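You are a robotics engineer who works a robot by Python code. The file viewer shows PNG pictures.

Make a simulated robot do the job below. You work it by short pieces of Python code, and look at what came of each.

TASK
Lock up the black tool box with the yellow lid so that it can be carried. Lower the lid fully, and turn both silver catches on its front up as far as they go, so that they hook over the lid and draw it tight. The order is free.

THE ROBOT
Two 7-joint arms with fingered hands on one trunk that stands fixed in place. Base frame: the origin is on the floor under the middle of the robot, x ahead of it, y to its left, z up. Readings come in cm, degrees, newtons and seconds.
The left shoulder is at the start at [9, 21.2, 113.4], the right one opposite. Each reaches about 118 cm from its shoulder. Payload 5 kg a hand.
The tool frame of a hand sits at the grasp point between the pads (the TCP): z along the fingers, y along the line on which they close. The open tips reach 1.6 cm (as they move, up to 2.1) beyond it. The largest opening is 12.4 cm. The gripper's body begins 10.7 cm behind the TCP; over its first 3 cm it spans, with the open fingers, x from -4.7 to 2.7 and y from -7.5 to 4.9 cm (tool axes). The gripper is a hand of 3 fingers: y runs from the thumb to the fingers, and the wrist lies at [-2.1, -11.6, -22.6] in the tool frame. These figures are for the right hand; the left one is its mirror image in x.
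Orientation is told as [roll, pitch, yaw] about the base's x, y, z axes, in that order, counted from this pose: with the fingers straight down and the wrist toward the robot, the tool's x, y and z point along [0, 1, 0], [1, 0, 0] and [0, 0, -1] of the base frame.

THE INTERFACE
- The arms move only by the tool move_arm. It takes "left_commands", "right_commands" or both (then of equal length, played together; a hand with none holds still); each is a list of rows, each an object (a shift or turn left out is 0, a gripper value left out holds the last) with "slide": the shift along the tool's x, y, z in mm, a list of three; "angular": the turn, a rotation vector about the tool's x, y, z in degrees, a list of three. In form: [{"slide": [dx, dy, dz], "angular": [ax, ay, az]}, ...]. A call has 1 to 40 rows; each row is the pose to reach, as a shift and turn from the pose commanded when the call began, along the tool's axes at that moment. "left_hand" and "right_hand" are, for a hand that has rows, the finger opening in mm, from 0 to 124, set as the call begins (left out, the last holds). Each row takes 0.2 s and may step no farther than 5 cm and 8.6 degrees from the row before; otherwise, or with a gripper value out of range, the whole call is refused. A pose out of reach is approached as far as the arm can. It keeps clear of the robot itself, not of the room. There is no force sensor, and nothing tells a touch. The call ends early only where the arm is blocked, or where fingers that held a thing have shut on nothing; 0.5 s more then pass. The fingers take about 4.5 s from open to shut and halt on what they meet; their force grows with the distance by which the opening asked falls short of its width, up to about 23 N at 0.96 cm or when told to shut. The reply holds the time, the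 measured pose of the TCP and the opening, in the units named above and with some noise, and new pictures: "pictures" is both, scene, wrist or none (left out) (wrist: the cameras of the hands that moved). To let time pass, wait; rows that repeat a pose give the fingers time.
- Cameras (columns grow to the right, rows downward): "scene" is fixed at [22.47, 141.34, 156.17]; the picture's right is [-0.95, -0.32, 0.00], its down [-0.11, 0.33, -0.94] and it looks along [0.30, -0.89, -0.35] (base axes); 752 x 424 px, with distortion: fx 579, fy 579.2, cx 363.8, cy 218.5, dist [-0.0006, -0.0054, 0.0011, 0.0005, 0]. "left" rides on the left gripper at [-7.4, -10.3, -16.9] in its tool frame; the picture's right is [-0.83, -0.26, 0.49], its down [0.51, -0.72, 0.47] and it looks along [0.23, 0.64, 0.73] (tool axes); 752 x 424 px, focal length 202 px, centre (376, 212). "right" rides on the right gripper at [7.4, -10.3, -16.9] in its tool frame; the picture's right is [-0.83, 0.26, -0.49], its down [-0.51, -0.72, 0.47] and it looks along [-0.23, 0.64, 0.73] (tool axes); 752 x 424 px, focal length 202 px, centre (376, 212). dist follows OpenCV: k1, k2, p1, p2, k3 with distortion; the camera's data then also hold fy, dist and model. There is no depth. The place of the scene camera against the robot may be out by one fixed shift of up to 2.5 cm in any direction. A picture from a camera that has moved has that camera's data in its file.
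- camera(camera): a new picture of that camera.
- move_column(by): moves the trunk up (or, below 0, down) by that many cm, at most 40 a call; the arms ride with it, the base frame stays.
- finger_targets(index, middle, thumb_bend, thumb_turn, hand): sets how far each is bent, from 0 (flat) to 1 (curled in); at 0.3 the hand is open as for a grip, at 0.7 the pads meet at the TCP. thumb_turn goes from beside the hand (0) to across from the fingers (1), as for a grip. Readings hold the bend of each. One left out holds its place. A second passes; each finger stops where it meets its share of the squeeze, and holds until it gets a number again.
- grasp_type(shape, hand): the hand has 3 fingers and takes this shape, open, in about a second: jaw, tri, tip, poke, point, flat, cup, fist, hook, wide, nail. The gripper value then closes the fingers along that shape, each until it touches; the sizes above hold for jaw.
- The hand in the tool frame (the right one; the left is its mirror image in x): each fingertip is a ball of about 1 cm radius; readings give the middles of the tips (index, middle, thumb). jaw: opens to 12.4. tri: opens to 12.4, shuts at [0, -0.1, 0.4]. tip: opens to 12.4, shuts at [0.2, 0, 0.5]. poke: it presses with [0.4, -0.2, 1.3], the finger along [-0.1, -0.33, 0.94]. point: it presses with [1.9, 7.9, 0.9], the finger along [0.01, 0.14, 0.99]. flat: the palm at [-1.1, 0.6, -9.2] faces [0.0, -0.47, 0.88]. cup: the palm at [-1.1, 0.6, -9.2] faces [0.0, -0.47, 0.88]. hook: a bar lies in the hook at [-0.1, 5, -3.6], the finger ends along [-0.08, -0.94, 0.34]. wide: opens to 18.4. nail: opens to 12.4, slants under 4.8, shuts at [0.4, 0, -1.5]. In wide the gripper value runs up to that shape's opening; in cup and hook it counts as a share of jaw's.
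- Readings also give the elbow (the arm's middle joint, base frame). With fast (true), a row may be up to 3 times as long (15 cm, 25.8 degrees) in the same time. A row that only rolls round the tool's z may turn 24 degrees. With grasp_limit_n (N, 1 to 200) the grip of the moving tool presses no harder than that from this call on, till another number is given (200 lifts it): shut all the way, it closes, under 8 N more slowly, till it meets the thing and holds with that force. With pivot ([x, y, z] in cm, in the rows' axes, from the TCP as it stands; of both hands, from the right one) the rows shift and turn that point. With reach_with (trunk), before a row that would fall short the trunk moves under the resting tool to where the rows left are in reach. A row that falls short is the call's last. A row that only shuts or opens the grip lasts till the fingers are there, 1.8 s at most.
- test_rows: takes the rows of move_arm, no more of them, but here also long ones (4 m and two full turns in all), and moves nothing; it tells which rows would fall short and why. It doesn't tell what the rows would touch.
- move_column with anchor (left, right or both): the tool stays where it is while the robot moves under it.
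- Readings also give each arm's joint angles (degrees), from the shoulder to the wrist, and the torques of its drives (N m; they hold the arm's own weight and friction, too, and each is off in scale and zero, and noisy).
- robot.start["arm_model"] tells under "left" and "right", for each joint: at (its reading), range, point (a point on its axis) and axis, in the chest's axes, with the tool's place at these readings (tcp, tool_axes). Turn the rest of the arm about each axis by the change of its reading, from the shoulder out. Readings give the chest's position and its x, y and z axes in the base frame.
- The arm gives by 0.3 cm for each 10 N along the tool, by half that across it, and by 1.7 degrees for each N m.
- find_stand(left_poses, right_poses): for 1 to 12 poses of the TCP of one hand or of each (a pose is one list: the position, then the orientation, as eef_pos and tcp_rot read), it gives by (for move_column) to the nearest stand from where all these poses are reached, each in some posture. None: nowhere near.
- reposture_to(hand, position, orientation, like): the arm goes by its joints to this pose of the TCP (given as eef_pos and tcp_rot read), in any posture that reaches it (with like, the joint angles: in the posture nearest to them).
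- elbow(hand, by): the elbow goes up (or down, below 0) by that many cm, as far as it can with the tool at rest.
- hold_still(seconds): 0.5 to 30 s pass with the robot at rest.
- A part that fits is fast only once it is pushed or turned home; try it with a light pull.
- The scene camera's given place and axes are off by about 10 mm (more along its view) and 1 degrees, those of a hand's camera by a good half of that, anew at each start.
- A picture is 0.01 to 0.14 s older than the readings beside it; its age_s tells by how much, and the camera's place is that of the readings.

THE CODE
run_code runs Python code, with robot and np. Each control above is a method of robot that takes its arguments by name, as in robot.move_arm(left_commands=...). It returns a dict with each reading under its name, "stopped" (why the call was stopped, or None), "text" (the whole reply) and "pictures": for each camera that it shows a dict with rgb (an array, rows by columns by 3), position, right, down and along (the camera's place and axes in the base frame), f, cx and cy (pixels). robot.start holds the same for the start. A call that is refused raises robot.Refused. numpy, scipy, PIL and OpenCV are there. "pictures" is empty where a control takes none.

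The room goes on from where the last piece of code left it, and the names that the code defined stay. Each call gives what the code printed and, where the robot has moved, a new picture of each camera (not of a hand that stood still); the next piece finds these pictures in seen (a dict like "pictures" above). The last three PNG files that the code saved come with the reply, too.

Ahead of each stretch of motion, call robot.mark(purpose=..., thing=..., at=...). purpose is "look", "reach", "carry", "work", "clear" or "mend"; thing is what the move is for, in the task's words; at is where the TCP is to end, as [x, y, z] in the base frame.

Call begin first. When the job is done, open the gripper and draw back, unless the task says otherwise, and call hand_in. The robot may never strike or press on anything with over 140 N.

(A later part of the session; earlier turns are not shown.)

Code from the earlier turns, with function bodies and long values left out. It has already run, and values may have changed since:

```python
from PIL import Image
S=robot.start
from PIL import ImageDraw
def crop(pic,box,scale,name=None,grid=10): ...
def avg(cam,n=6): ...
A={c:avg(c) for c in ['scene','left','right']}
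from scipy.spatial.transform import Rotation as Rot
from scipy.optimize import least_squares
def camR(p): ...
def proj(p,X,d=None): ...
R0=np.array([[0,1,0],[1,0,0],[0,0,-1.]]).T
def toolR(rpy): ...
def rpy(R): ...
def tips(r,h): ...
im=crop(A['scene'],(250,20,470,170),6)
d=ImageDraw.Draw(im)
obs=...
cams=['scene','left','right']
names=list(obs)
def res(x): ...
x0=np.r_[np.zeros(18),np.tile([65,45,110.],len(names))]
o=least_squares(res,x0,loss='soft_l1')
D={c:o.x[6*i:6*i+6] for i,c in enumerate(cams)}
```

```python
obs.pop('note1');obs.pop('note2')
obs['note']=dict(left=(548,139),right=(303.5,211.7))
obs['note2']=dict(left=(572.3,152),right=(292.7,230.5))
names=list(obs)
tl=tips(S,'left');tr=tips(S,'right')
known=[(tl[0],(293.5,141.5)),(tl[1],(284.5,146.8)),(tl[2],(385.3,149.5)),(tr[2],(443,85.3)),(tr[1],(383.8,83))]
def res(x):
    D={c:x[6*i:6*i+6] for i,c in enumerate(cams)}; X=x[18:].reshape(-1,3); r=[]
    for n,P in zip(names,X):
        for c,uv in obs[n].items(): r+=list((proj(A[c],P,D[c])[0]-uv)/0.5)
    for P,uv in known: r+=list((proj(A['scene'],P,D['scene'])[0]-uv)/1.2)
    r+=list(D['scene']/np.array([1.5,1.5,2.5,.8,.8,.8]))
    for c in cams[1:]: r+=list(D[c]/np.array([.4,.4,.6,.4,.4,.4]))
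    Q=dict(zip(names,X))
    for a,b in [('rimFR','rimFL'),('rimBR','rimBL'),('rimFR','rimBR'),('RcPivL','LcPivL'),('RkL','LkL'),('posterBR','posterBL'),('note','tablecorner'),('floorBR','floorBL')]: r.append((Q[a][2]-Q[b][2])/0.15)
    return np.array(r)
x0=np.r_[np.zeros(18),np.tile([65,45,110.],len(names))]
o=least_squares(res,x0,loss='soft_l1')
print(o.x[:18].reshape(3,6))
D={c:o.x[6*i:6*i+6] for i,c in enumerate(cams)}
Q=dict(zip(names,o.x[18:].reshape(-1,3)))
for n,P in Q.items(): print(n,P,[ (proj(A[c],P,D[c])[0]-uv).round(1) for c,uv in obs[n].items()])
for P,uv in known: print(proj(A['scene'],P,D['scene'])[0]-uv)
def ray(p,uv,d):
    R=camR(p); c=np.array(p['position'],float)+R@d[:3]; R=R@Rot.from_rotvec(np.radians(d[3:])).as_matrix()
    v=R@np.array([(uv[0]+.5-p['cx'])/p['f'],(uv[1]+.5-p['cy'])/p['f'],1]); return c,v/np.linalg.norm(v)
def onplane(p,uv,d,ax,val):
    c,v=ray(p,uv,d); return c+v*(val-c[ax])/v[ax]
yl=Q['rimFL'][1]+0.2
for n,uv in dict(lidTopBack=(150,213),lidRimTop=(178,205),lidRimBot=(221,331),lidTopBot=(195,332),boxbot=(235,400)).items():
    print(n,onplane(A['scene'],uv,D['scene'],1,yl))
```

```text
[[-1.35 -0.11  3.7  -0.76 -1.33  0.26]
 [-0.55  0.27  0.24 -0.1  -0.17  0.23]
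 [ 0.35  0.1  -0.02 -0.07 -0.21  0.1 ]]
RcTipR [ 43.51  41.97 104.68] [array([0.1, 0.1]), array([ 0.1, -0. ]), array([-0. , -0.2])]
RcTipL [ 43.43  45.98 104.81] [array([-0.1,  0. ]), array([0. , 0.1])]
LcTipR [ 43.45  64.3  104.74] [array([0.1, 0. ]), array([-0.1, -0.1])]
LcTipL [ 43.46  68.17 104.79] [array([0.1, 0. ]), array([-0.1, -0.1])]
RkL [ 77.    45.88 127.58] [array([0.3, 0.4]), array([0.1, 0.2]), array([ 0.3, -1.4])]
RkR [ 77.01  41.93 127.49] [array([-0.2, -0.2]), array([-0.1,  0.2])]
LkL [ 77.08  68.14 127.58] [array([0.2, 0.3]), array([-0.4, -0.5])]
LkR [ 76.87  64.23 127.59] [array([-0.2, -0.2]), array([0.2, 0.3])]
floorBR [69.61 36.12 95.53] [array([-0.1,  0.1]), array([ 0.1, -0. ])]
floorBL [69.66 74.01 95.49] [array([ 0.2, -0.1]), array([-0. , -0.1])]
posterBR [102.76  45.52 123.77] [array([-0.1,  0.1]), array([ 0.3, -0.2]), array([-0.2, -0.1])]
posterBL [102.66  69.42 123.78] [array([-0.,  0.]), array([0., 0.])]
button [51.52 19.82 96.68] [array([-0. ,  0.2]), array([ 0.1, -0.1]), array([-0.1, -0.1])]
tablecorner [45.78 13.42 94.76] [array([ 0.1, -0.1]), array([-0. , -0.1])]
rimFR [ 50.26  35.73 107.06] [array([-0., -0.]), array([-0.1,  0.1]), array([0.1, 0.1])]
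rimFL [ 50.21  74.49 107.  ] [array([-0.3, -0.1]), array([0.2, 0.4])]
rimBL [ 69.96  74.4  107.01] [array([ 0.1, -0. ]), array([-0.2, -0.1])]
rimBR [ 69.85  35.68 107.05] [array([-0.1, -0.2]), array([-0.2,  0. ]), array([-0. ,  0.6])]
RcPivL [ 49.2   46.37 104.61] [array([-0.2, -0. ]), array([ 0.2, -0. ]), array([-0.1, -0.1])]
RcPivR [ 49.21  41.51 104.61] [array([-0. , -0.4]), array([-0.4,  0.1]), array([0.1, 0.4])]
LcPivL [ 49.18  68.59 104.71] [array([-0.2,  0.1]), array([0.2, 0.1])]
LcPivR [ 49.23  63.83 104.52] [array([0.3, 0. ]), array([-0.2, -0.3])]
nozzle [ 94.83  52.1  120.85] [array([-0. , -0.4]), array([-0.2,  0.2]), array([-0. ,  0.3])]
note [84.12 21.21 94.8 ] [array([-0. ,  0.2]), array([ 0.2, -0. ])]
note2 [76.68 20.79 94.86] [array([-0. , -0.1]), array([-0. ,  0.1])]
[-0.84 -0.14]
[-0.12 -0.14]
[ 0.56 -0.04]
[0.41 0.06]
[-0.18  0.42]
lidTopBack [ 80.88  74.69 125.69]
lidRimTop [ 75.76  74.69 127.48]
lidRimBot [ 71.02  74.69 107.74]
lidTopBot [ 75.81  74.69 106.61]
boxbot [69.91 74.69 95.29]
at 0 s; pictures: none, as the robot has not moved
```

```python
H=np.array([70.6,107.05]); Y0,Y1=35.35,74.75; XF,XB=49.95,70.2; ZR=107.05; LT=5.0; LL=H[0]-XF
def lidpt(th,u,n,y):
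    t=np.radians(th); return np.array([H[0]-u*np.cos(t)+n*np.sin(t),y,H[1]+u*np.sin(t)+n*np.cos(t)])
PV=np.array([49.2,104.25])
def catchpt(a,r,n,y):  # a: 0 level, 90 up; n toward the hook side
    t=np.radians(a); return np.array([PV[0]-r*np.cos(t)+n*np.sin(t),y,PV[1]+r*np.sin(t)+n*np.cos(t)])
def boxedges(f,a,b,c):
    E=[]
    for i in b:
        for j in c: E.append((f(a[0],i,j),f(a[1],i,j)))
    for i in a:
        for j in c: E.append((f(i,b[0],j),f(i,b[1],j)))
    for i in a:
        for j in b: E.append((f(i,j,c[0]),f(i,j,c[1])))
    return E
YR,YL=43.95,66.2
def model(th,aR=5,aL=5):
    E=boxedges(lambda x,y,z:np.array([x,y,z]),(XF,XB),(Y0,Y1),(94.9,ZR))
    E+=boxedges(lambda u,n,y:lidpt(th,u,n,y),(H[0]-XB,LL),(0,LT),(Y0,Y1))
    for yc,a in((YR,aR),(YL,aL)): E+=boxedges(lambda r,n,y:catchpt(a,r,n,y),(0,5.8),(0,0),(yc-2,yc+2))
    return E
def overlay(p,d,E,box,sc,name,pts=(),grid=20):
    im=crop(p,box,sc,None,grid); dr=ImageDraw.Draw(im)
    for a,b in E:
        if min((a-p['position'])@p['along'],(b-p['position'])@p['along'])<1: continue
        uv=(proj(p,np.array([a,b]),d)-box[:2]+.5)*sc
        dr.line([tuple(uv[0]),tuple(uv[1])],fill=(0,255,255))
    for P in pts:
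        X,Y=(proj(p,P,d)[0]-box[:2]+.5)*sc; dr.ellipse([X-3,Y-3,X+3,Y+3],fill=(255,0,0))
    im.save(name)
E=model(104.5)
overlay(A['scene'],D['scene'],E,(140,130,460,424),4,'c1.png')
overlay(A['left'],D['left'],E,(340,50,660,370),4,'c2.png',tl)
overlay(A['right'],D['right'],E,(0,0,320,330),4,'c3.png')
```

```text
at 0 s; pictures: c1.png, c2.png, c3.png
```

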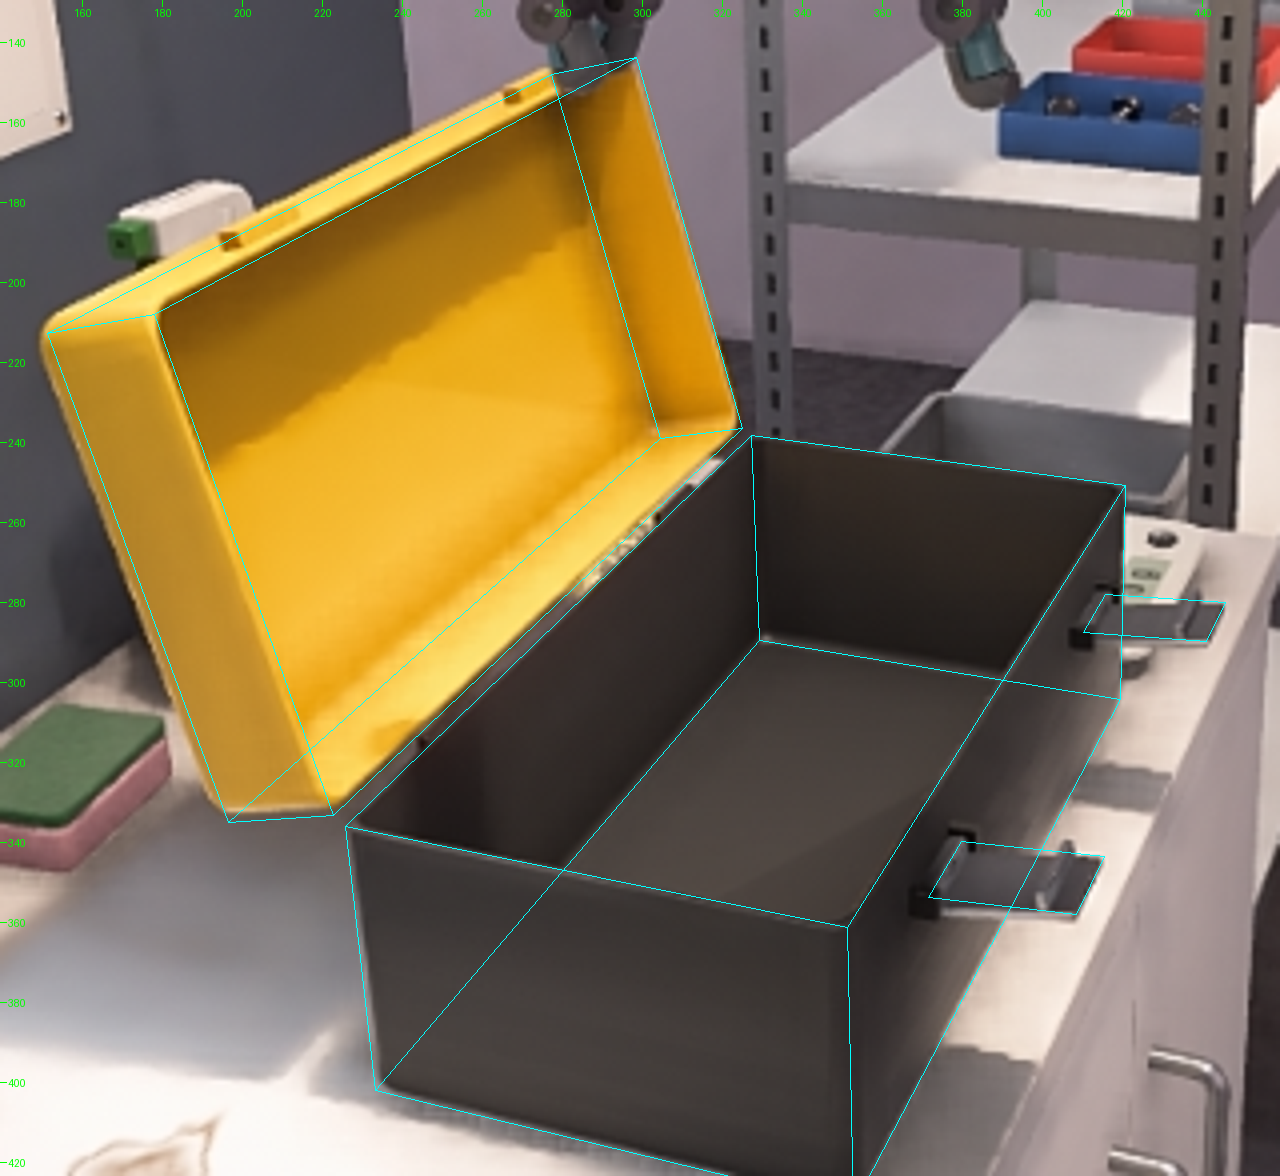

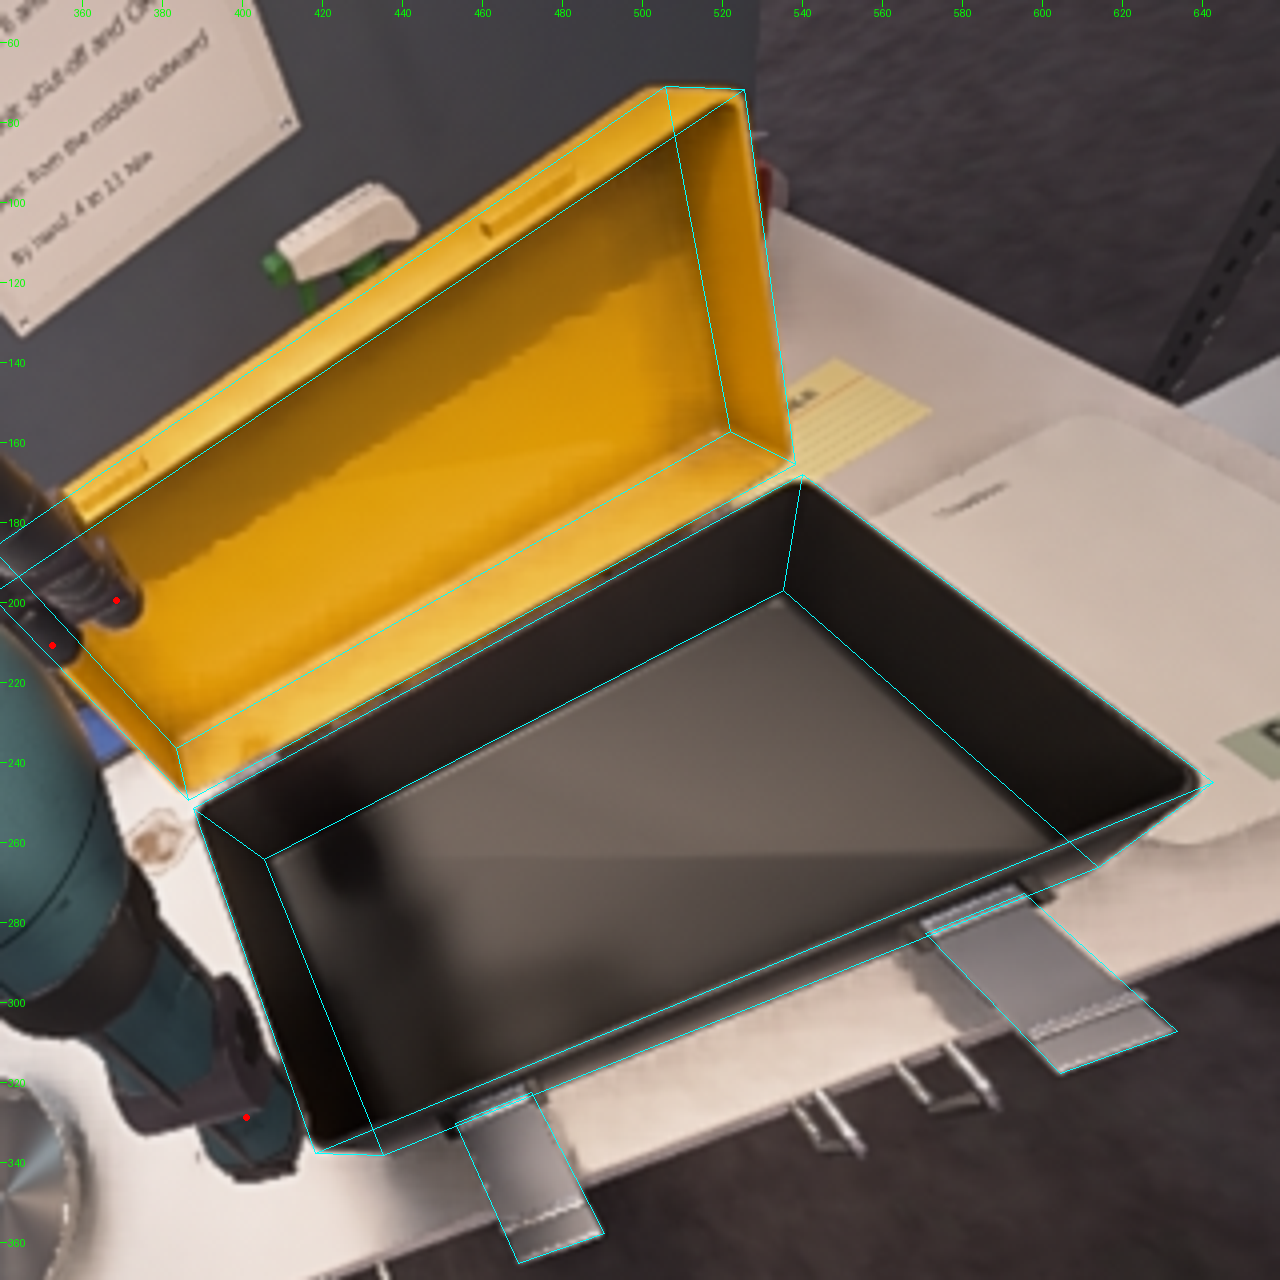

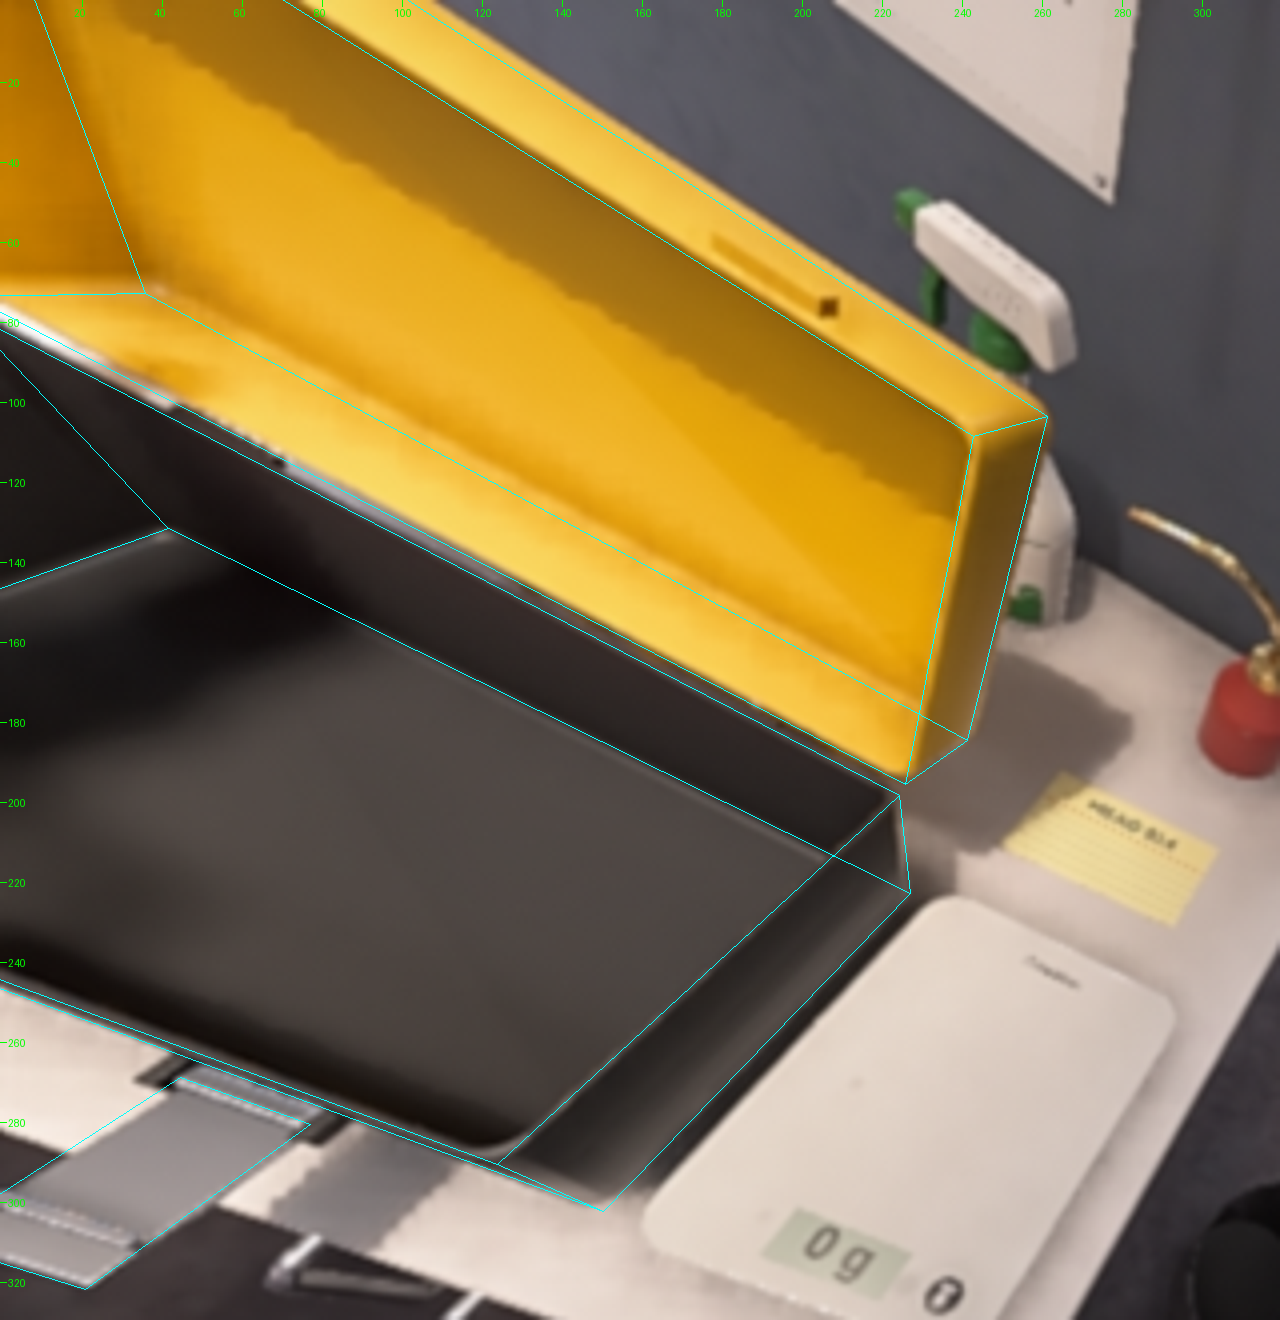

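```python
from scipy.interpolate import PchipInterpolator, CubicSpline
H=np.array([70.75,107.15]); LL=20.85; LT=5.1
CMD={'left':(np.array(S['left_eef_pos']),toolR([0,0,0])),'right':(np.array(S['right_eef_pos']),toolR([0,0,0]))}
def rows(h,poses):
    p0,Rc=CMD[h]
    return [dict(slide=(10*Rc.T@(np.array(p)-p0)).round(2).tolist(),angular=np.degrees(Rot.from_matrix(Rc.T@R).as_rotvec()).round(3).tolist()) for p,R in poses]
def steps(h,poses):
    pp=[CMD[h]]+list(poses)
    return max(np.linalg.norm(a[0]-b[0]) for a,b in zip(pp,pp[1:])),max(np.degrees(Rot.from_matrix(a[1].T@b[1]).magnitude()) for a,b in zip(pp,pp[1:]))
def path(h,way,n,ts=None,ease=True,start=None):
    w=[start or CMD[h]]+[(np.array(p,float),R) for p,R in way]
    P=np.array([a[0] for a in w]); V=np.array([Rot.from_matrix(w[0][1].T@a[1]).as_rotvec() for a in w])
    if ts is None:
        ts=np.r_[0,np.cumsum(np.linalg.norm(np.diff(P,axis=0),axis=1)+20*np.linalg.norm(np.diff(V,axis=0),axis=1))]; ts/=ts[-1]
    s=np.arange(1,n+1)/n
    if ease: s=0.4*s+0.6*(3*s*s-2*s**3)
    return [(p,w[0][1]@Rot.from_rotvec(v).as_matrix()) for p,v in zip(PchipInterpolator(ts,P)(s),PchipInterpolator(ts,V)(s))]
def go(left=None,right=None,**k):
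    a={}
    if left is not None: a['left_commands']=rows('left',left)
    if right is not None: a['right_commands']=rows('right',right)
    r=robot.move_arm(**a,**k)
    if left is not None: CMD['left']=left[-1]
    if right is not None: CMD['right']=right[-1]
    print('STOPPED',r['stopped']); print(r['text']); return r
YC=55.5
pre=(lidpt(104.5,25,2.5,YC),toolR([0,-3,0]))
gr=(lidpt(104.5,19.4,2.5,YC),toolR([0,-3,0]))
print(pre[0],gr[0])
p1=path('left',[([70,58,135.5],toolR([0,-2,0])),pre],10)
arc=[(lidpt(t,19.6,2.5,YC),toolR([0,np.interp(t,[8,104.5],[-68,-3]),0])) for t in np.linspace(100,8,14)]
end=[(np.array([49.5,YC,110]),toolR([0,-58,0]))]
print(steps('left',p1+[gr]+arc))
print(robot.test_rows(left_commands=rows('left',p1+[gr]+arc+end))['text'])
```

```text
[ 79.43  55.5  130.73] [ 78.03  55.5  125.31]
(np.float64(5.59999999999999), np.float64(4.766839378238354))
every row is in reach
left fingertips at the last pose, as now bent (base frame): [[53.6, 54.5, 115.8], [53.7, 57.0, 115.7], [45.8, 55.4, 103.8]]
at 0 s; pictures: scene
```

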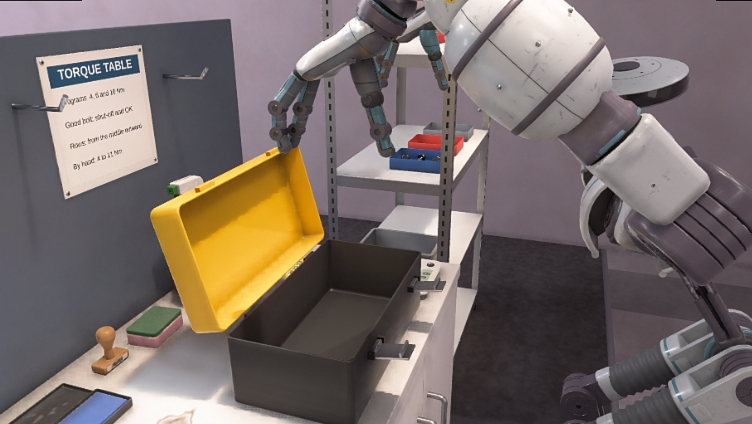

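```python
robot.mark(purpose='reach',thing='yellow lid',at=gr[0].round(1).tolist())
r=go(left=p1,left_hand=78)
crop(seen['scene'],(120,0,440,300),4,'c1.png',20)
```

```text
STOPPED None
time_s: 2.5
left_eef_pos: [79.56, 55.54, 130.72]
left_tcp_rot: [0.2, -2.6, -0.2]
left_width: 7.85
left_shape: jaw
left_bend: [0.45, 0.45, 0.45, 0.99]
left_fingertips: [[-0.74, 4.92, 0.58], [1.56, 4.93, 0.53], [0.01, -4.88, 0.44]]
left_joint angles: [9.0, 127.0, 35.8, 71.8, 117.1, -65.0, 5.0]
left_joint torques: [32.29, 26.61, 15.1, -9.25, -0.13, 1.53, 0.08]
left_elbow: [24.26, 58.3, 139.9]
right_eef_pos: [59.22, 9.84, 136.17]
right_tcp_rot: [0.0, 0.0, 0.0]
right_width: 12.38
right_shape: jaw
right_bend: [0.3, 0.3, 0.3, 0.97]
right_fingertips: [[0.93, 7.09, 0.35], [-1.61, 7.25, 0.54], [0.07, -7.18, 0.22]]
right_joint angles: [153.0, 16.0, -64.5, 97.4, -95.0, 114.0, -101.4]
right_joint torques: [25.02, 0.49, 7.98, -7.22, -1.7, -0.39, 0.56]
right_elbow: [49.22, -31.18, 137.65]
left joints allow a turn about the tool's z of: [80.0, -110.0]
trunk travel left (down, up): [-32.5, 23.8]
chest position: [7.45, -0.1, 114.52]
chest axes: [[0.8311, 0.0, -0.5562], [0.0, 1.0, 0.0], [0.5562, 0.0, 0.8311]]
at 2 s; pictures: scene, left, c1.png
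```

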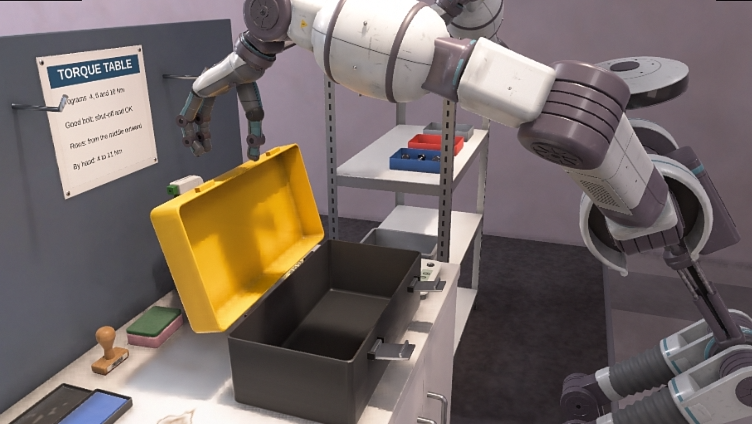

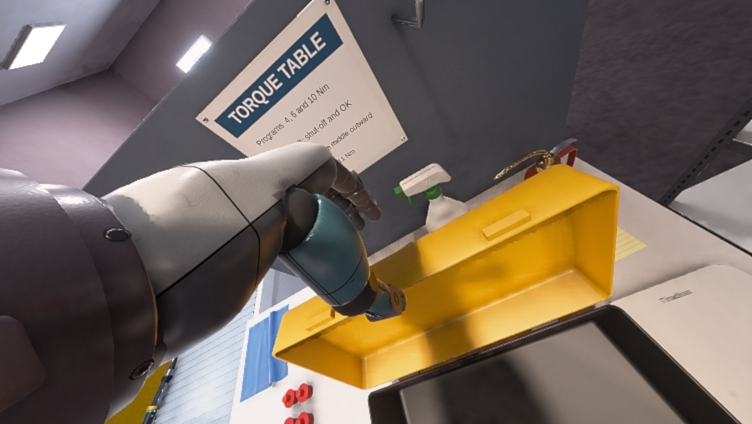

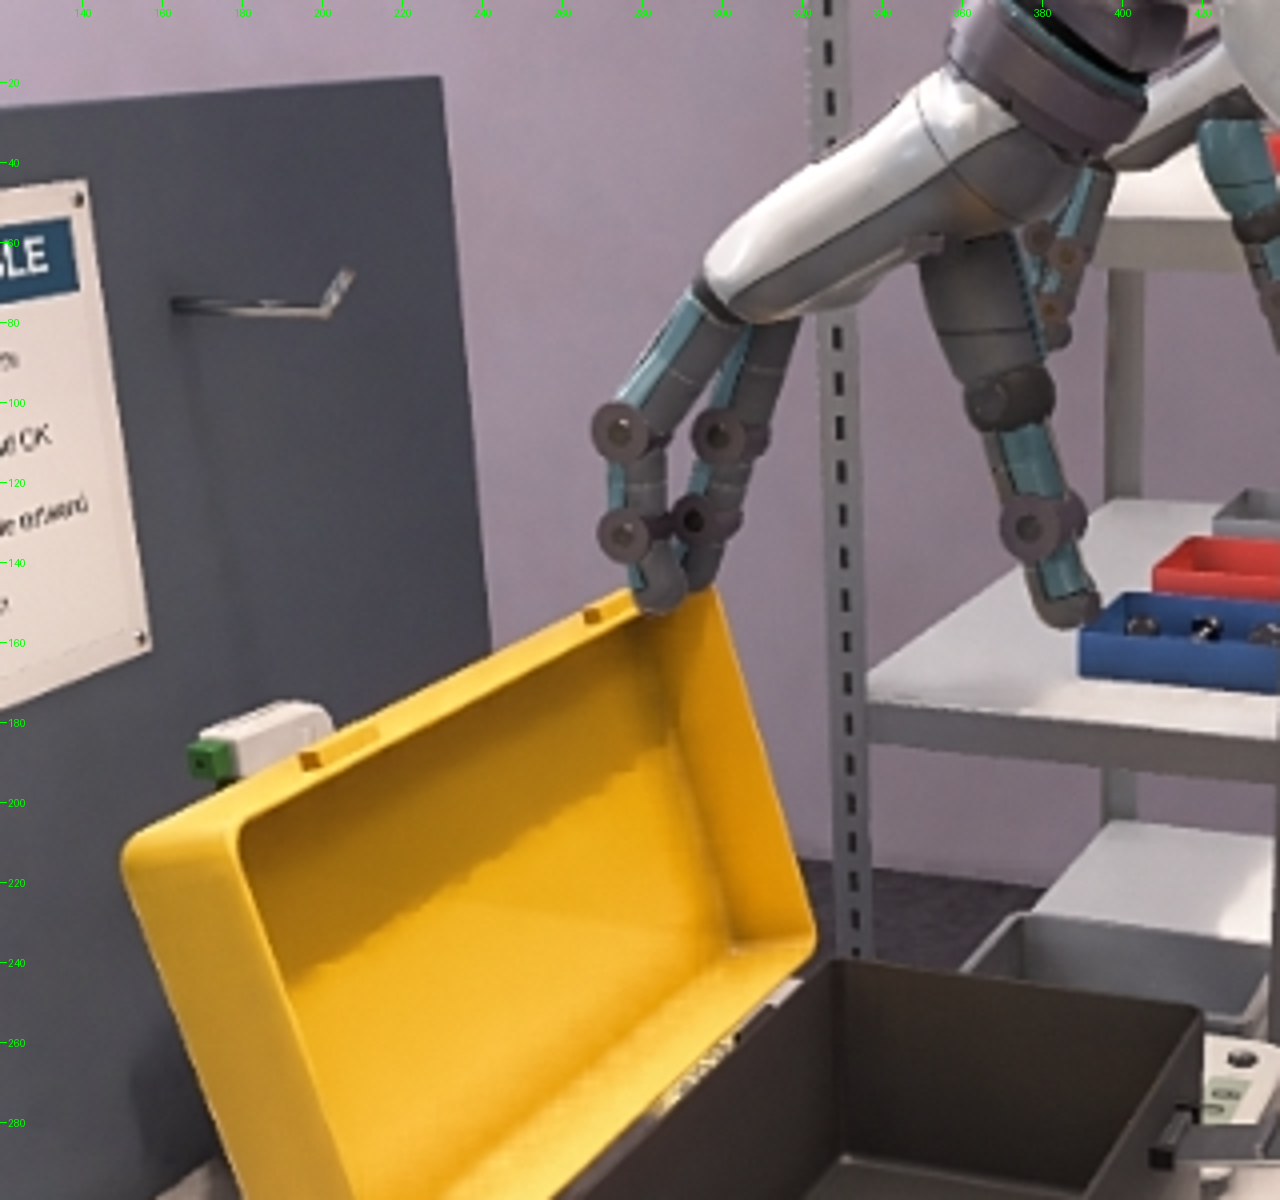

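```python
B={c:avg(c,4) for c in ['scene','left']}
E=model(104.5)
print(tips(r,'left'))
overlay(B['scene'],D['scene'],E,(140,40,330,240),6,'c1.png',tips(r,'left'))
overlay(B['left'],D['left'],E,(260,130,680,424),3,'c2.png',tips(r,'left'))
```

```text
[[ 84.5   54.78 130.36]
 [ 84.51  57.08 130.42]
 [ 74.71  55.57 130.06]]
at 2 s; pictures: c1.png, c2.png
```

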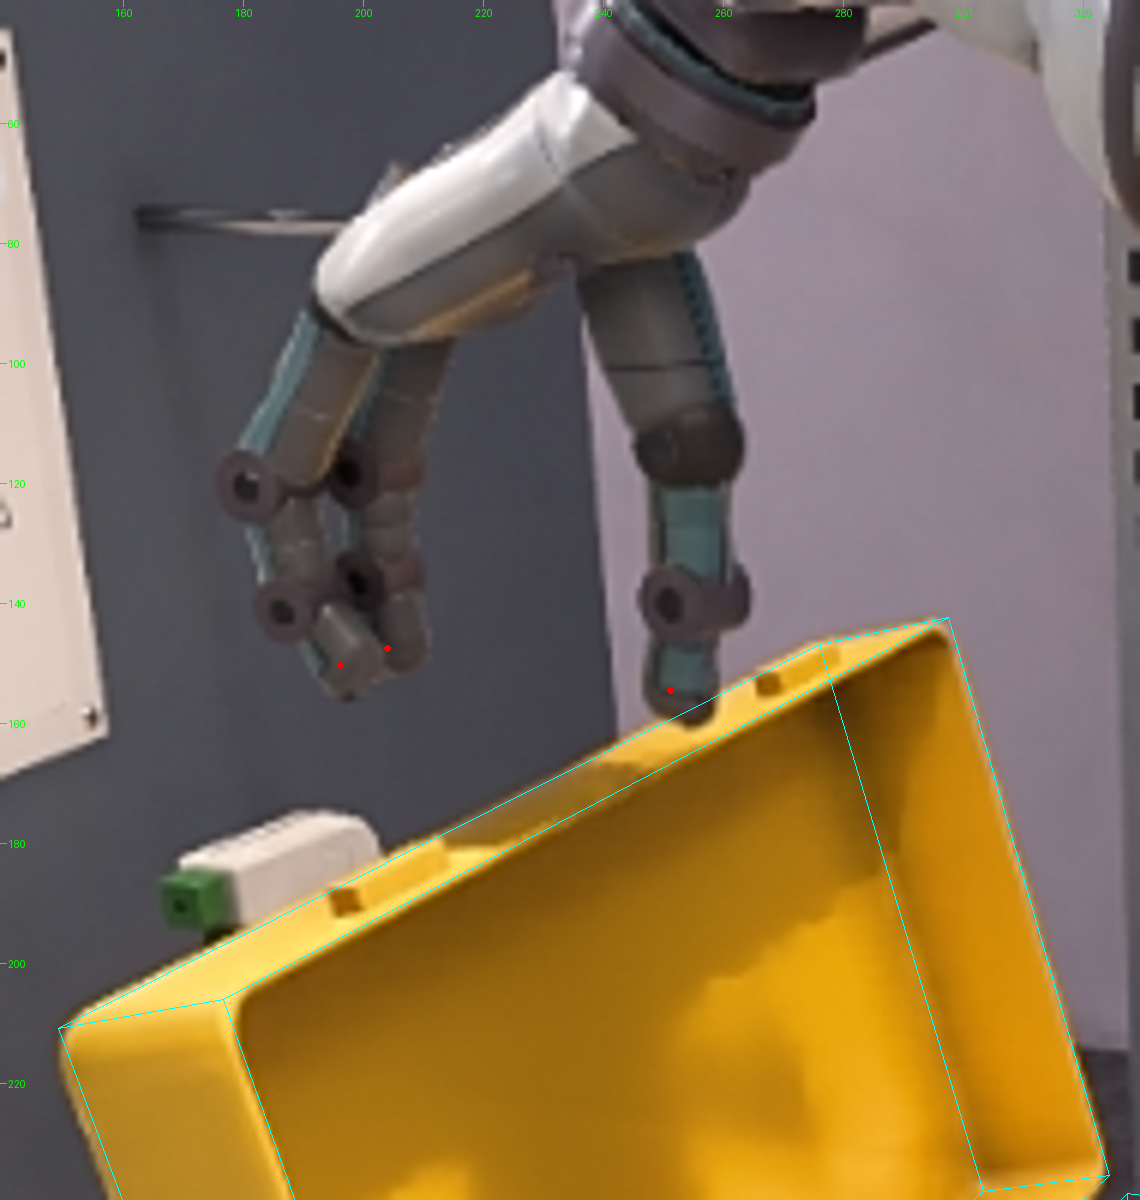

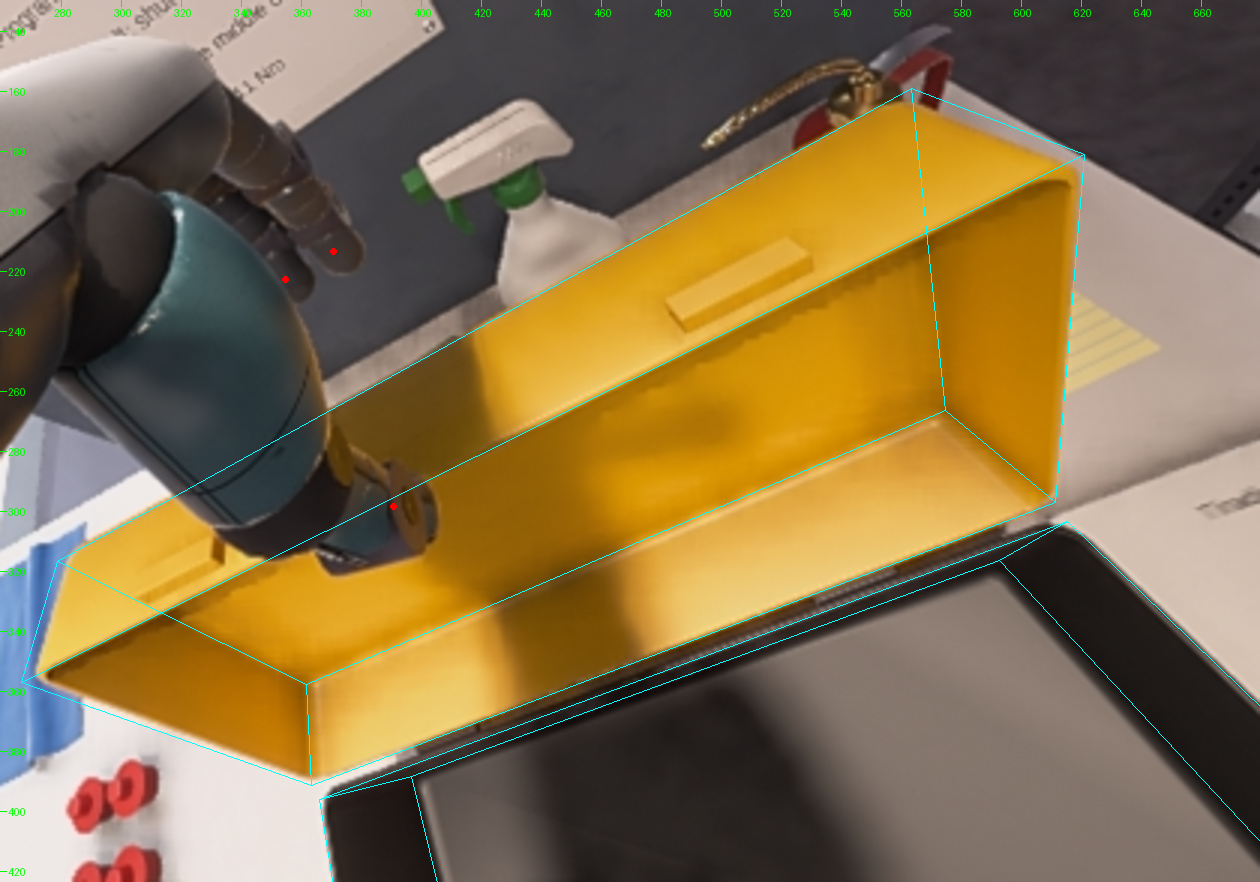

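```python
def pitch(th): return float(np.interp(th,[10,40,70,104.5],[-67,-48,-25,-3]))
def cage(th,n=2.5):
    d=np.radians(th-90-pitch(th))
    return (lidpt(th,19.2-4.0*abs(np.sin(d)),n,YC),toolR([0,pitch(th),0]))
g=cage(104.5)
robot.mark(purpose='reach',thing='yellow lid',at=g[0].round(1).tolist())
r=go(left=path('left',[g],4),left_hand=68)
s=np.arange(1,15)/14; s=0.5*s+0.5*(3*s*s-2*s**3)
arc=[cage(t) for t in 104.5+(45-104.5)*s]
print(steps('left',arc))
robot.mark(purpose='work',thing='yellow lid',at=arc[-1][0].round(1).tolist())
r=go(left=arc)
B={c:avg(c,3) for c in ['scene','left']}
E=model(45)
overlay(B['scene'],D['scene'],E,(190,110,470,400),4,'c1.png',tips(r,'left'))
```

```text
STOPPED None
time_s: 3.8
left_eef_pos: [77.54, 55.36, 123.86]
left_tcp_rot: [0.1, -2.9, -0.2]
left_width: 6.72
left_shape: jaw
left_bend: [0.48, 0.48, 0.48, 1.0]
left_fingertips: [[-0.74, 4.32, 0.5], [1.61, 4.44, 0.46], [0.0, -4.42, 0.41]]
left_joint angles: [11.7, 121.1, 32.1, 82.1, 111.2, -60.3, 10.0]
left_joint torques: [29.18, 29.6, 17.05, -8.93, -0.08, 1.42, 0.02]
left_elbow: [21.67, 61.09, 136.51]
right_eef_pos: [59.19, 9.88, 136.18]
right_tcp_rot: [0.0, 0.0, 0.0]
right_width: 12.38
right_shape: jaw
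right_bend: [0.3, 0.3, 0.3, 0.97]
right_fingertips: [[0.93, 7.09, 0.35], [-1.61, 7.25, 0.54], [0.07, -7.18, 0.22]]
right_joint angles: [153.0, 16.0, -64.5, 97.3, -94.9, 114.0, -101.4]
right_joint torques: [26.28, 0.48, 7.64, -7.0, -1.82, -0.26, 0.43]
right_elbow: [49.29, -31.02, 137.69]
left joints allow a turn about the tool's z of: [100.0, -130.0]
trunk travel left (down, up): [-32.5, 23.8]
chest position: [7.42, -0.07, 114.52]
chest axes: [[0.8312, -0.0001, -0.556], [0.0, 1.0, -0.0002], [0.556, 0.0002, 0.8312]]
(np.float64(1.7717846086943285), np.float64(3.956547619047636))
STOPPED None
time_s: 7.0
left_eef_pos: [59.1, 55.44, 122.44]
left_tcp_rot: [0.1, -44.5, -0.1]
left_width: 6.85
left_shape: jaw
left_bend: [0.48, 0.48, 0.48, 1.0]
left_fingertips: [[-0.82, 4.42, 0.57], [1.61, 4.24, 0.51], [0.0, -4.63, 0.35]]
left_joint angles: [42.5, 58.5, 46.7, 126.7, 64.8, -73.4, 12.3]
left_joint torques: [16.6, 33.19, 9.7, 0.29, -0.68, 2.29, 0.15]
left_elbow: [14.88, 63.16, 91.25]
right_eef_pos: [59.19, 9.88, 136.18]
right_tcp_rot: [0.0, 0.0, 0.0]
right_width: 12.38
right_shape: jaw
right_bend: [0.3, 0.3, 0.3, 0.97]
right_fingertips: [[0.93, 7.09, 0.35], [-1.61, 7.25, 0.54], [0.07, -7.18, 0.22]]
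right_joint angles: [153.0, 16.0, -64.5, 97.4, -94.9, 114.0, -101.4]
right_joint torques: [26.22, -0.42, 7.71, -6.4, -1.91, -0.2, 0.51]
right_elbow: [49.3, -31.35, 137.66]
left joints allow a turn about the tool's z of: [200.0, -90.0]
trunk travel left (down, up): [-32.5, 23.8]
chest position: [7.42, -0.07, 114.55]
chest axes: [[0.8314, -0.0002, -0.5557], [0.0, 1.0, -0.0003], [0.5557, 0.0002, 0.8314]]
at 7 s; pictures: scene, left, c1.png
```

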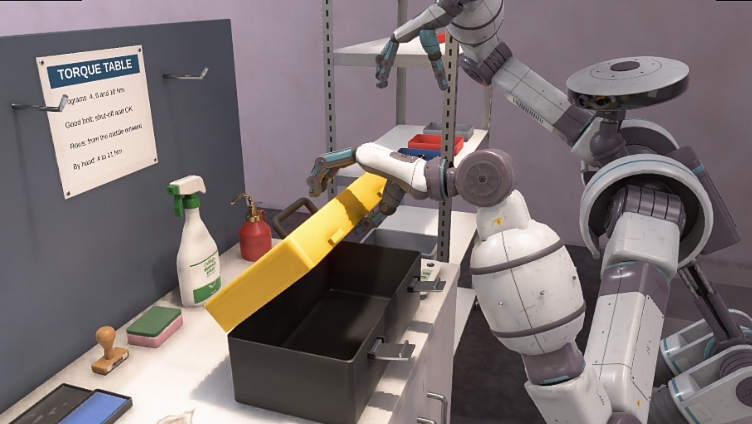

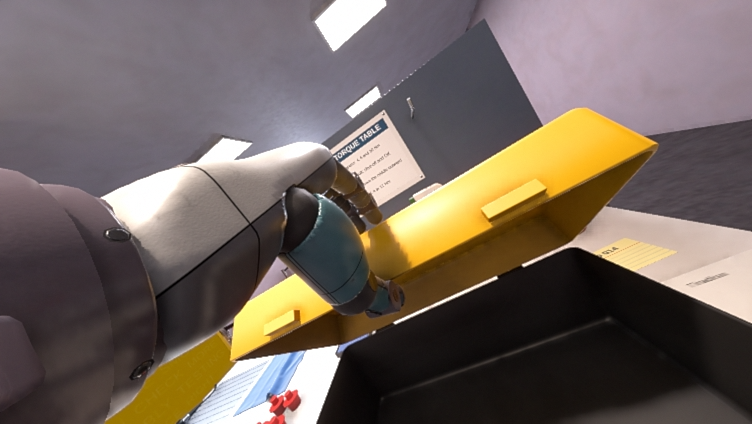

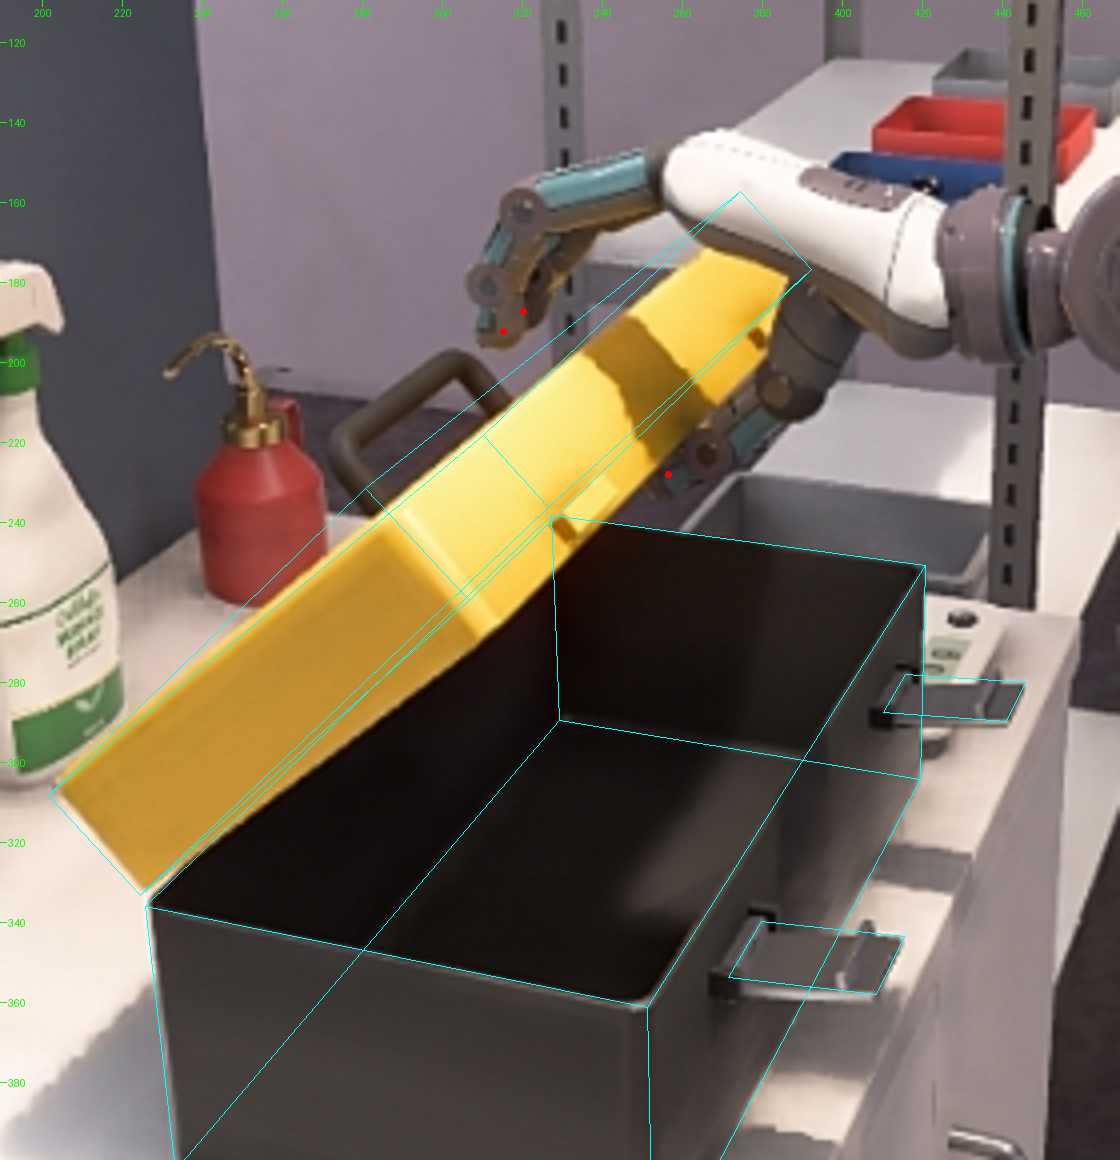

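```python
for th in (40,41,42): print(th,proj(B['scene'],lidpt(th,LL,0,74.2),D['scene']),proj(B['left'],lidpt(th,LL,0,35.9),D['left']))
# handle corners, assuming it stands on the lid's mid line
t=np.radians(41); uvec=np.array([-np.cos(t),0,np.sin(t)]); nvec=np.array([np.sin(t),0,np.cos(t)])
for uv in [(274.5,221),(303,199.5)]:
    c,v=ray(B['scene'],uv,D['scene']); o_=lidpt(41,10.7,0,0); P=c+v*((o_-c)@uvec)/(v@uvec); print('handle',P,(P-o_)@nvec)
TH=np.array([0,-4.55,0.37])
def thumbpose(T,p,yaw=0):
    R=toolR([0,p,yaw]); return (np.array(T,float)-R@TH,R)
cur=CMD['left']; print(cur[0]+cur[1]@TH)
low=[]
for th in [43,39.5,35.5,31,26.5,22.5,19]:
    low.append(thumbpose(lidpt(th,18.7,-2.05,YC),np.interp(th,[19,45],[-62,-44.2])))
for (x,z),p in zip([(52.1,110.5),(51.6,109.6),(51.0,108.95),(50.3,108.55),(49.7,108.3),(49.3,108.05),(49.0,107.75),(48.75,107.4),(48.4,107.0),(47.7,106.5)],[-64,-66,-68,-69,-70,-70,-70,-70,-70,-70]):
    low.append(thumbpose([x,YC,z],p))
for p,R in low: print(p+R@TH, p+R@np.array([0,4.4,.5]))
print(steps('left',low))
RR=toolR([0,0,35])
hov=(np.array([60.1,53.5,123]),RR); hold=(np.array([60.1,54,113]),RR)
rp=path('right',[([60,40,132],toolR([0,0,28])),hov],len(low))
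print(steps('right',rp))
def stroke(yc,p,yaw,angs,r=4.7,off=1.35): return [thumbpose(catchpt(a,r,-off,yc),p,yaw) for a in angs]
print(robot.test_rows(left_commands=rows('left',low),right_commands=rows('right',rp))['text'])
for p,yaw in [(-75,0),(-75,-15),(-75,-25)]:
    L=low[::3]+[low[-1],thumbpose([44.5,54,102.5],p,yaw/2)]+stroke(YR,p,yaw,[-5,20,45,70,95])+[thumbpose([44.5,54,104],p,yaw/2)]+stroke(YL,p,0,[-5,20,45,70,95])
    Rr=rp[::3]+[hov]; Rr+= [hold]*(len(L)-len(Rr))
    print(p,yaw,robot.test_rows(left_commands=rows('left',L),right_commands=rows('right',Rr))['text'])
```

```text
40 [[317.27 268.09]] [[657.36 147.12]]
41 [[315.59 266.  ]] [[650.65 143.61]]
42 [[313.87 263.93]] [[644.11 140.29]]
handle [ 68.35  60.67 120.7 ] 8.650101171685451
handle [ 68.39  49.7  120.74] 8.704751258599504
[ 55.98  55.5  119.02]
[ 55.68  55.5  118.4 ] [ 62.03  55.5  124.7 ]
[ 55.02  55.5  117.46] [ 61.11  55.5  124.02]
[ 54.34  55.5  116.34] [ 60.1   55.5  123.18]
[ 53.67  55.5  115.02] [ 59.06  55.5  122.17]
[ 53.1   55.5  113.66] [ 58.1   55.5  121.08]
[ 52.69  55.5  112.41] [ 57.33  55.5  120.07]
[ 52.4  55.5 111.3] [ 56.72  55.5  119.14]
[ 52.1  55.5 110.5] [ 56.14  55.5  118.49]
[ 51.6  55.5 109.6] [ 55.36  55.5  117.72]
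[ 51.    55.5  108.95] [ 54.47  55.5  117.2 ]
[ 50.3   55.5  108.55] [ 53.63  55.5  116.86]
[ 49.7  55.5 108.3] [ 52.88  55.5  116.67]
[ 49.3   55.5  108.05] [ 52.48  55.5  116.42]
[ 49.    55.5  107.75] [ 52.18  55.5  116.12]
[ 48.75  55.5  107.4 ] [ 51.93  55.5  115.77]
[ 48.4  55.5 107. ] [ 51.58  55.5  115.37]
[ 47.7  55.5 106.5] [ 50.88  55.5  114.87]
(np.float64(1.471356915716513), np.float64(3.080769230769233))
(np.float64(3.404521516685664), np.float64(3.039015265345846))
right hand would fall short: row 17 (row 17: joint 2 at its end (1 is at the shoulder); short by 1.6 cm and 1.0 degrees; no clear posture reaches the last pose from here; it does with the tool turned by [12.0, 9.0, 0.0] degrees about the base axes; with reach_with the robot looks for a place from which the rows are in reach)
left fingertips at the last pose, as now bent (base frame): [[50.9, 54.6, 114.8], [50.8, 57.0, 114.7], [47.7, 55.4, 106.4]]
right fingertips at the last pose, as now bent (base frame): [[65.5, 58.3, 122.6], [67.0, 56.3, 122.5], [54.3, 49.4, 122.8]]
-75 0 left hand would fall short: row 9, 10, 11, 12, 13, 14 (row 9: joint 4 at its end (1 is at the shoulder); short by 6.6 cm and 0.0 degrees; another posture of the arm reaches the last pose; with reach_with the robot looks for a place from which the rows are in reach)
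right hand would fall short: row 7, 8 (row 7: joint 2 at its end (1 is at the shoulder); short by 1.6 cm and 0.0 degrees; no clear posture reaches the last pose from here; it does with the tool turned by [12.0, 9.0, 0.0] degrees about the base axes; with reach_with the robot looks for a place from which the rows are in reach)
left fingertips at the last pose, as now bent (base frame): [[50.7, 65.3, 117.6], [50.7, 67.7, 117.5], [48.3, 66.1, 109.0]]
right fingertips at the last pose, as now bent (base frame): [[65.5, 58.8, 112.6], [67.0, 56.8, 112.5], [54.3, 49.9, 112.8]]
-75 -15 left hand would fall short: row 10, 11, 12 (row 10: joint 4 at its end (1 is at the shoulder); short by 1.1 cm and 0.0 degrees; another posture of the arm reaches the last pose; with reach_with the robot looks for a place from which the rows are in reach)
right hand would fall short: row 7, 8 (row 7: joint 2 at its end (1 is at the shoulder); short by 1.6 cm and 0.0 degrees; no clear posture reaches the last pose from here; it does with the tool turned by [12.0, 9.0, 0.0] degrees about the base axes; with reach_with the robot looks for a place from which the rows are in reach)
left fingertips at the last pose, as now bent (base frame): [[50.7, 65.3, 117.6], [50.7, 67.7, 117.5], [48.3, 66.1, 109.0]]
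right fingertips at the last pose, as now bent (base frame): [[65.5, 58.8, 112.6], [67.0, 56.8, 112.5], [54.3, 49.9, 112.8]]
-75 -25 right hand would fall short: row 7, 8 (row 7: joint 2 at its end (1 is at the shoulder); short by 1.6 cm and 0.0 degrees; no clear posture reaches the last pose from here; it does with the tool turned by [12.0, 9.0, 0.0] degrees about the base axes; with reach_with the robot looks for a place from which the rows are in reach)
left fingertips at the last pose, as now bent (base frame): [[50.7, 65.3, 117.6], [50.7, 67.7, 117.5], [48.3, 66.1, 109.0]]
right fingertips at the last pose, as now bent (base frame): [[65.5, 58.8, 112.6], [67.0, 56.8, 112.5], [54.3, 49.9, 112.8]]
at 7 s; pictures: scene
```

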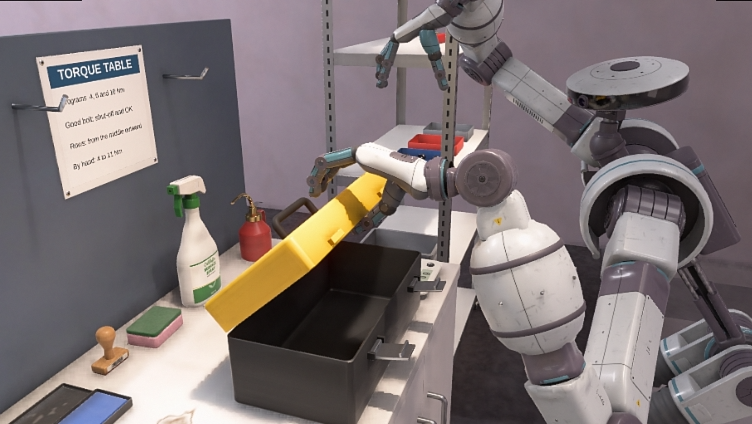

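```python
for yaw,pos in [(50,(61,52)),(60,(61.5,53)),(60,(61.5,51)),(70,(62.5,53)),(50,(61,49))]:
    RR=toolR([0,0,yaw]); hov=(np.array([*pos,122.]),RR); hold=(np.array([*pos,112.8]),RR)
    rp=path('right',[([60,38,132],toolR([0,0,yaw*.75])),hov],len(low))
    p=-75
    L=low[::3]+[low[-1],thumbpose([44.5,54,102.5],p,-12)]+stroke(YR,p,-25,[-5,20,45,70,95])+[thumbpose([44.5,54,104],p,-12)]+stroke(YL,p,0,[-5,20,45,70,95])
    Rr=rp[::3]+[hov]; Rr+= [hold]*(len(L)-len(Rr))
    print(yaw,pos,robot.test_rows(left_commands=rows('left',L),right_commands=rows('right',Rr))['text'])
```

```text
50 (61, 52) every row is in reach
left fingertips at the last pose, as now bent (base frame): [[50.7, 65.3, 117.6], [50.7, 67.7, 117.5], [48.3, 66.1, 109.0]]
right fingertips at the last pose, as now bent (base frame): [[65.0, 58.0, 112.4], [67.0, 56.5, 112.3], [56.5, 46.5, 112.6]]
60 (61.5, 53) every row is in reach
left fingertips at the last pose, as now bent (base frame): [[50.7, 65.3, 117.6], [50.7, 67.7, 117.5], [48.3, 66.1, 109.0]]
right fingertips at the last pose, as now bent (base frame): [[64.4, 59.6, 112.4], [66.6, 58.4, 112.3], [58.0, 46.8, 112.6]]
60 (61.5, 51) every row is in reach
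left fingertips at the last pose, as now bent (base frame): [[50.7, 65.3, 117.6], [50.7, 67.7, 117.5], [48.3, 66.1, 109.0]]
right fingertips at the last pose, as now bent (base frame): [[64.4, 57.6, 112.4], [66.6, 56.4, 112.3], [58.0, 44.8, 112.6]]
70 (62.5, 53) every row is in reach
left fingertips at the last pose, as now bent (base frame): [[50.7, 65.3, 117.6], [50.7, 67.7, 117.5], [48.3, 66.1, 109.0]]
right fingertips at the last pose, as now bent (base frame): [[64.2, 60.0, 112.4], [66.6, 59.2, 112.3], [60.1, 46.2, 112.6]]
50 (61, 49) every row is in reach
left fingertips at the last pose, as now bent (base frame): [[50.7, 65.3, 117.6], [50.7, 67.7, 117.5], [48.3, 66.1, 109.0]]
right fingertips at the last pose, as now bent (base frame): [[65.0, 55.0, 112.4], [67.0, 53.5, 112.3], [56.5, 43.5, 112.6]]
at 7 s; pictures: scene
```

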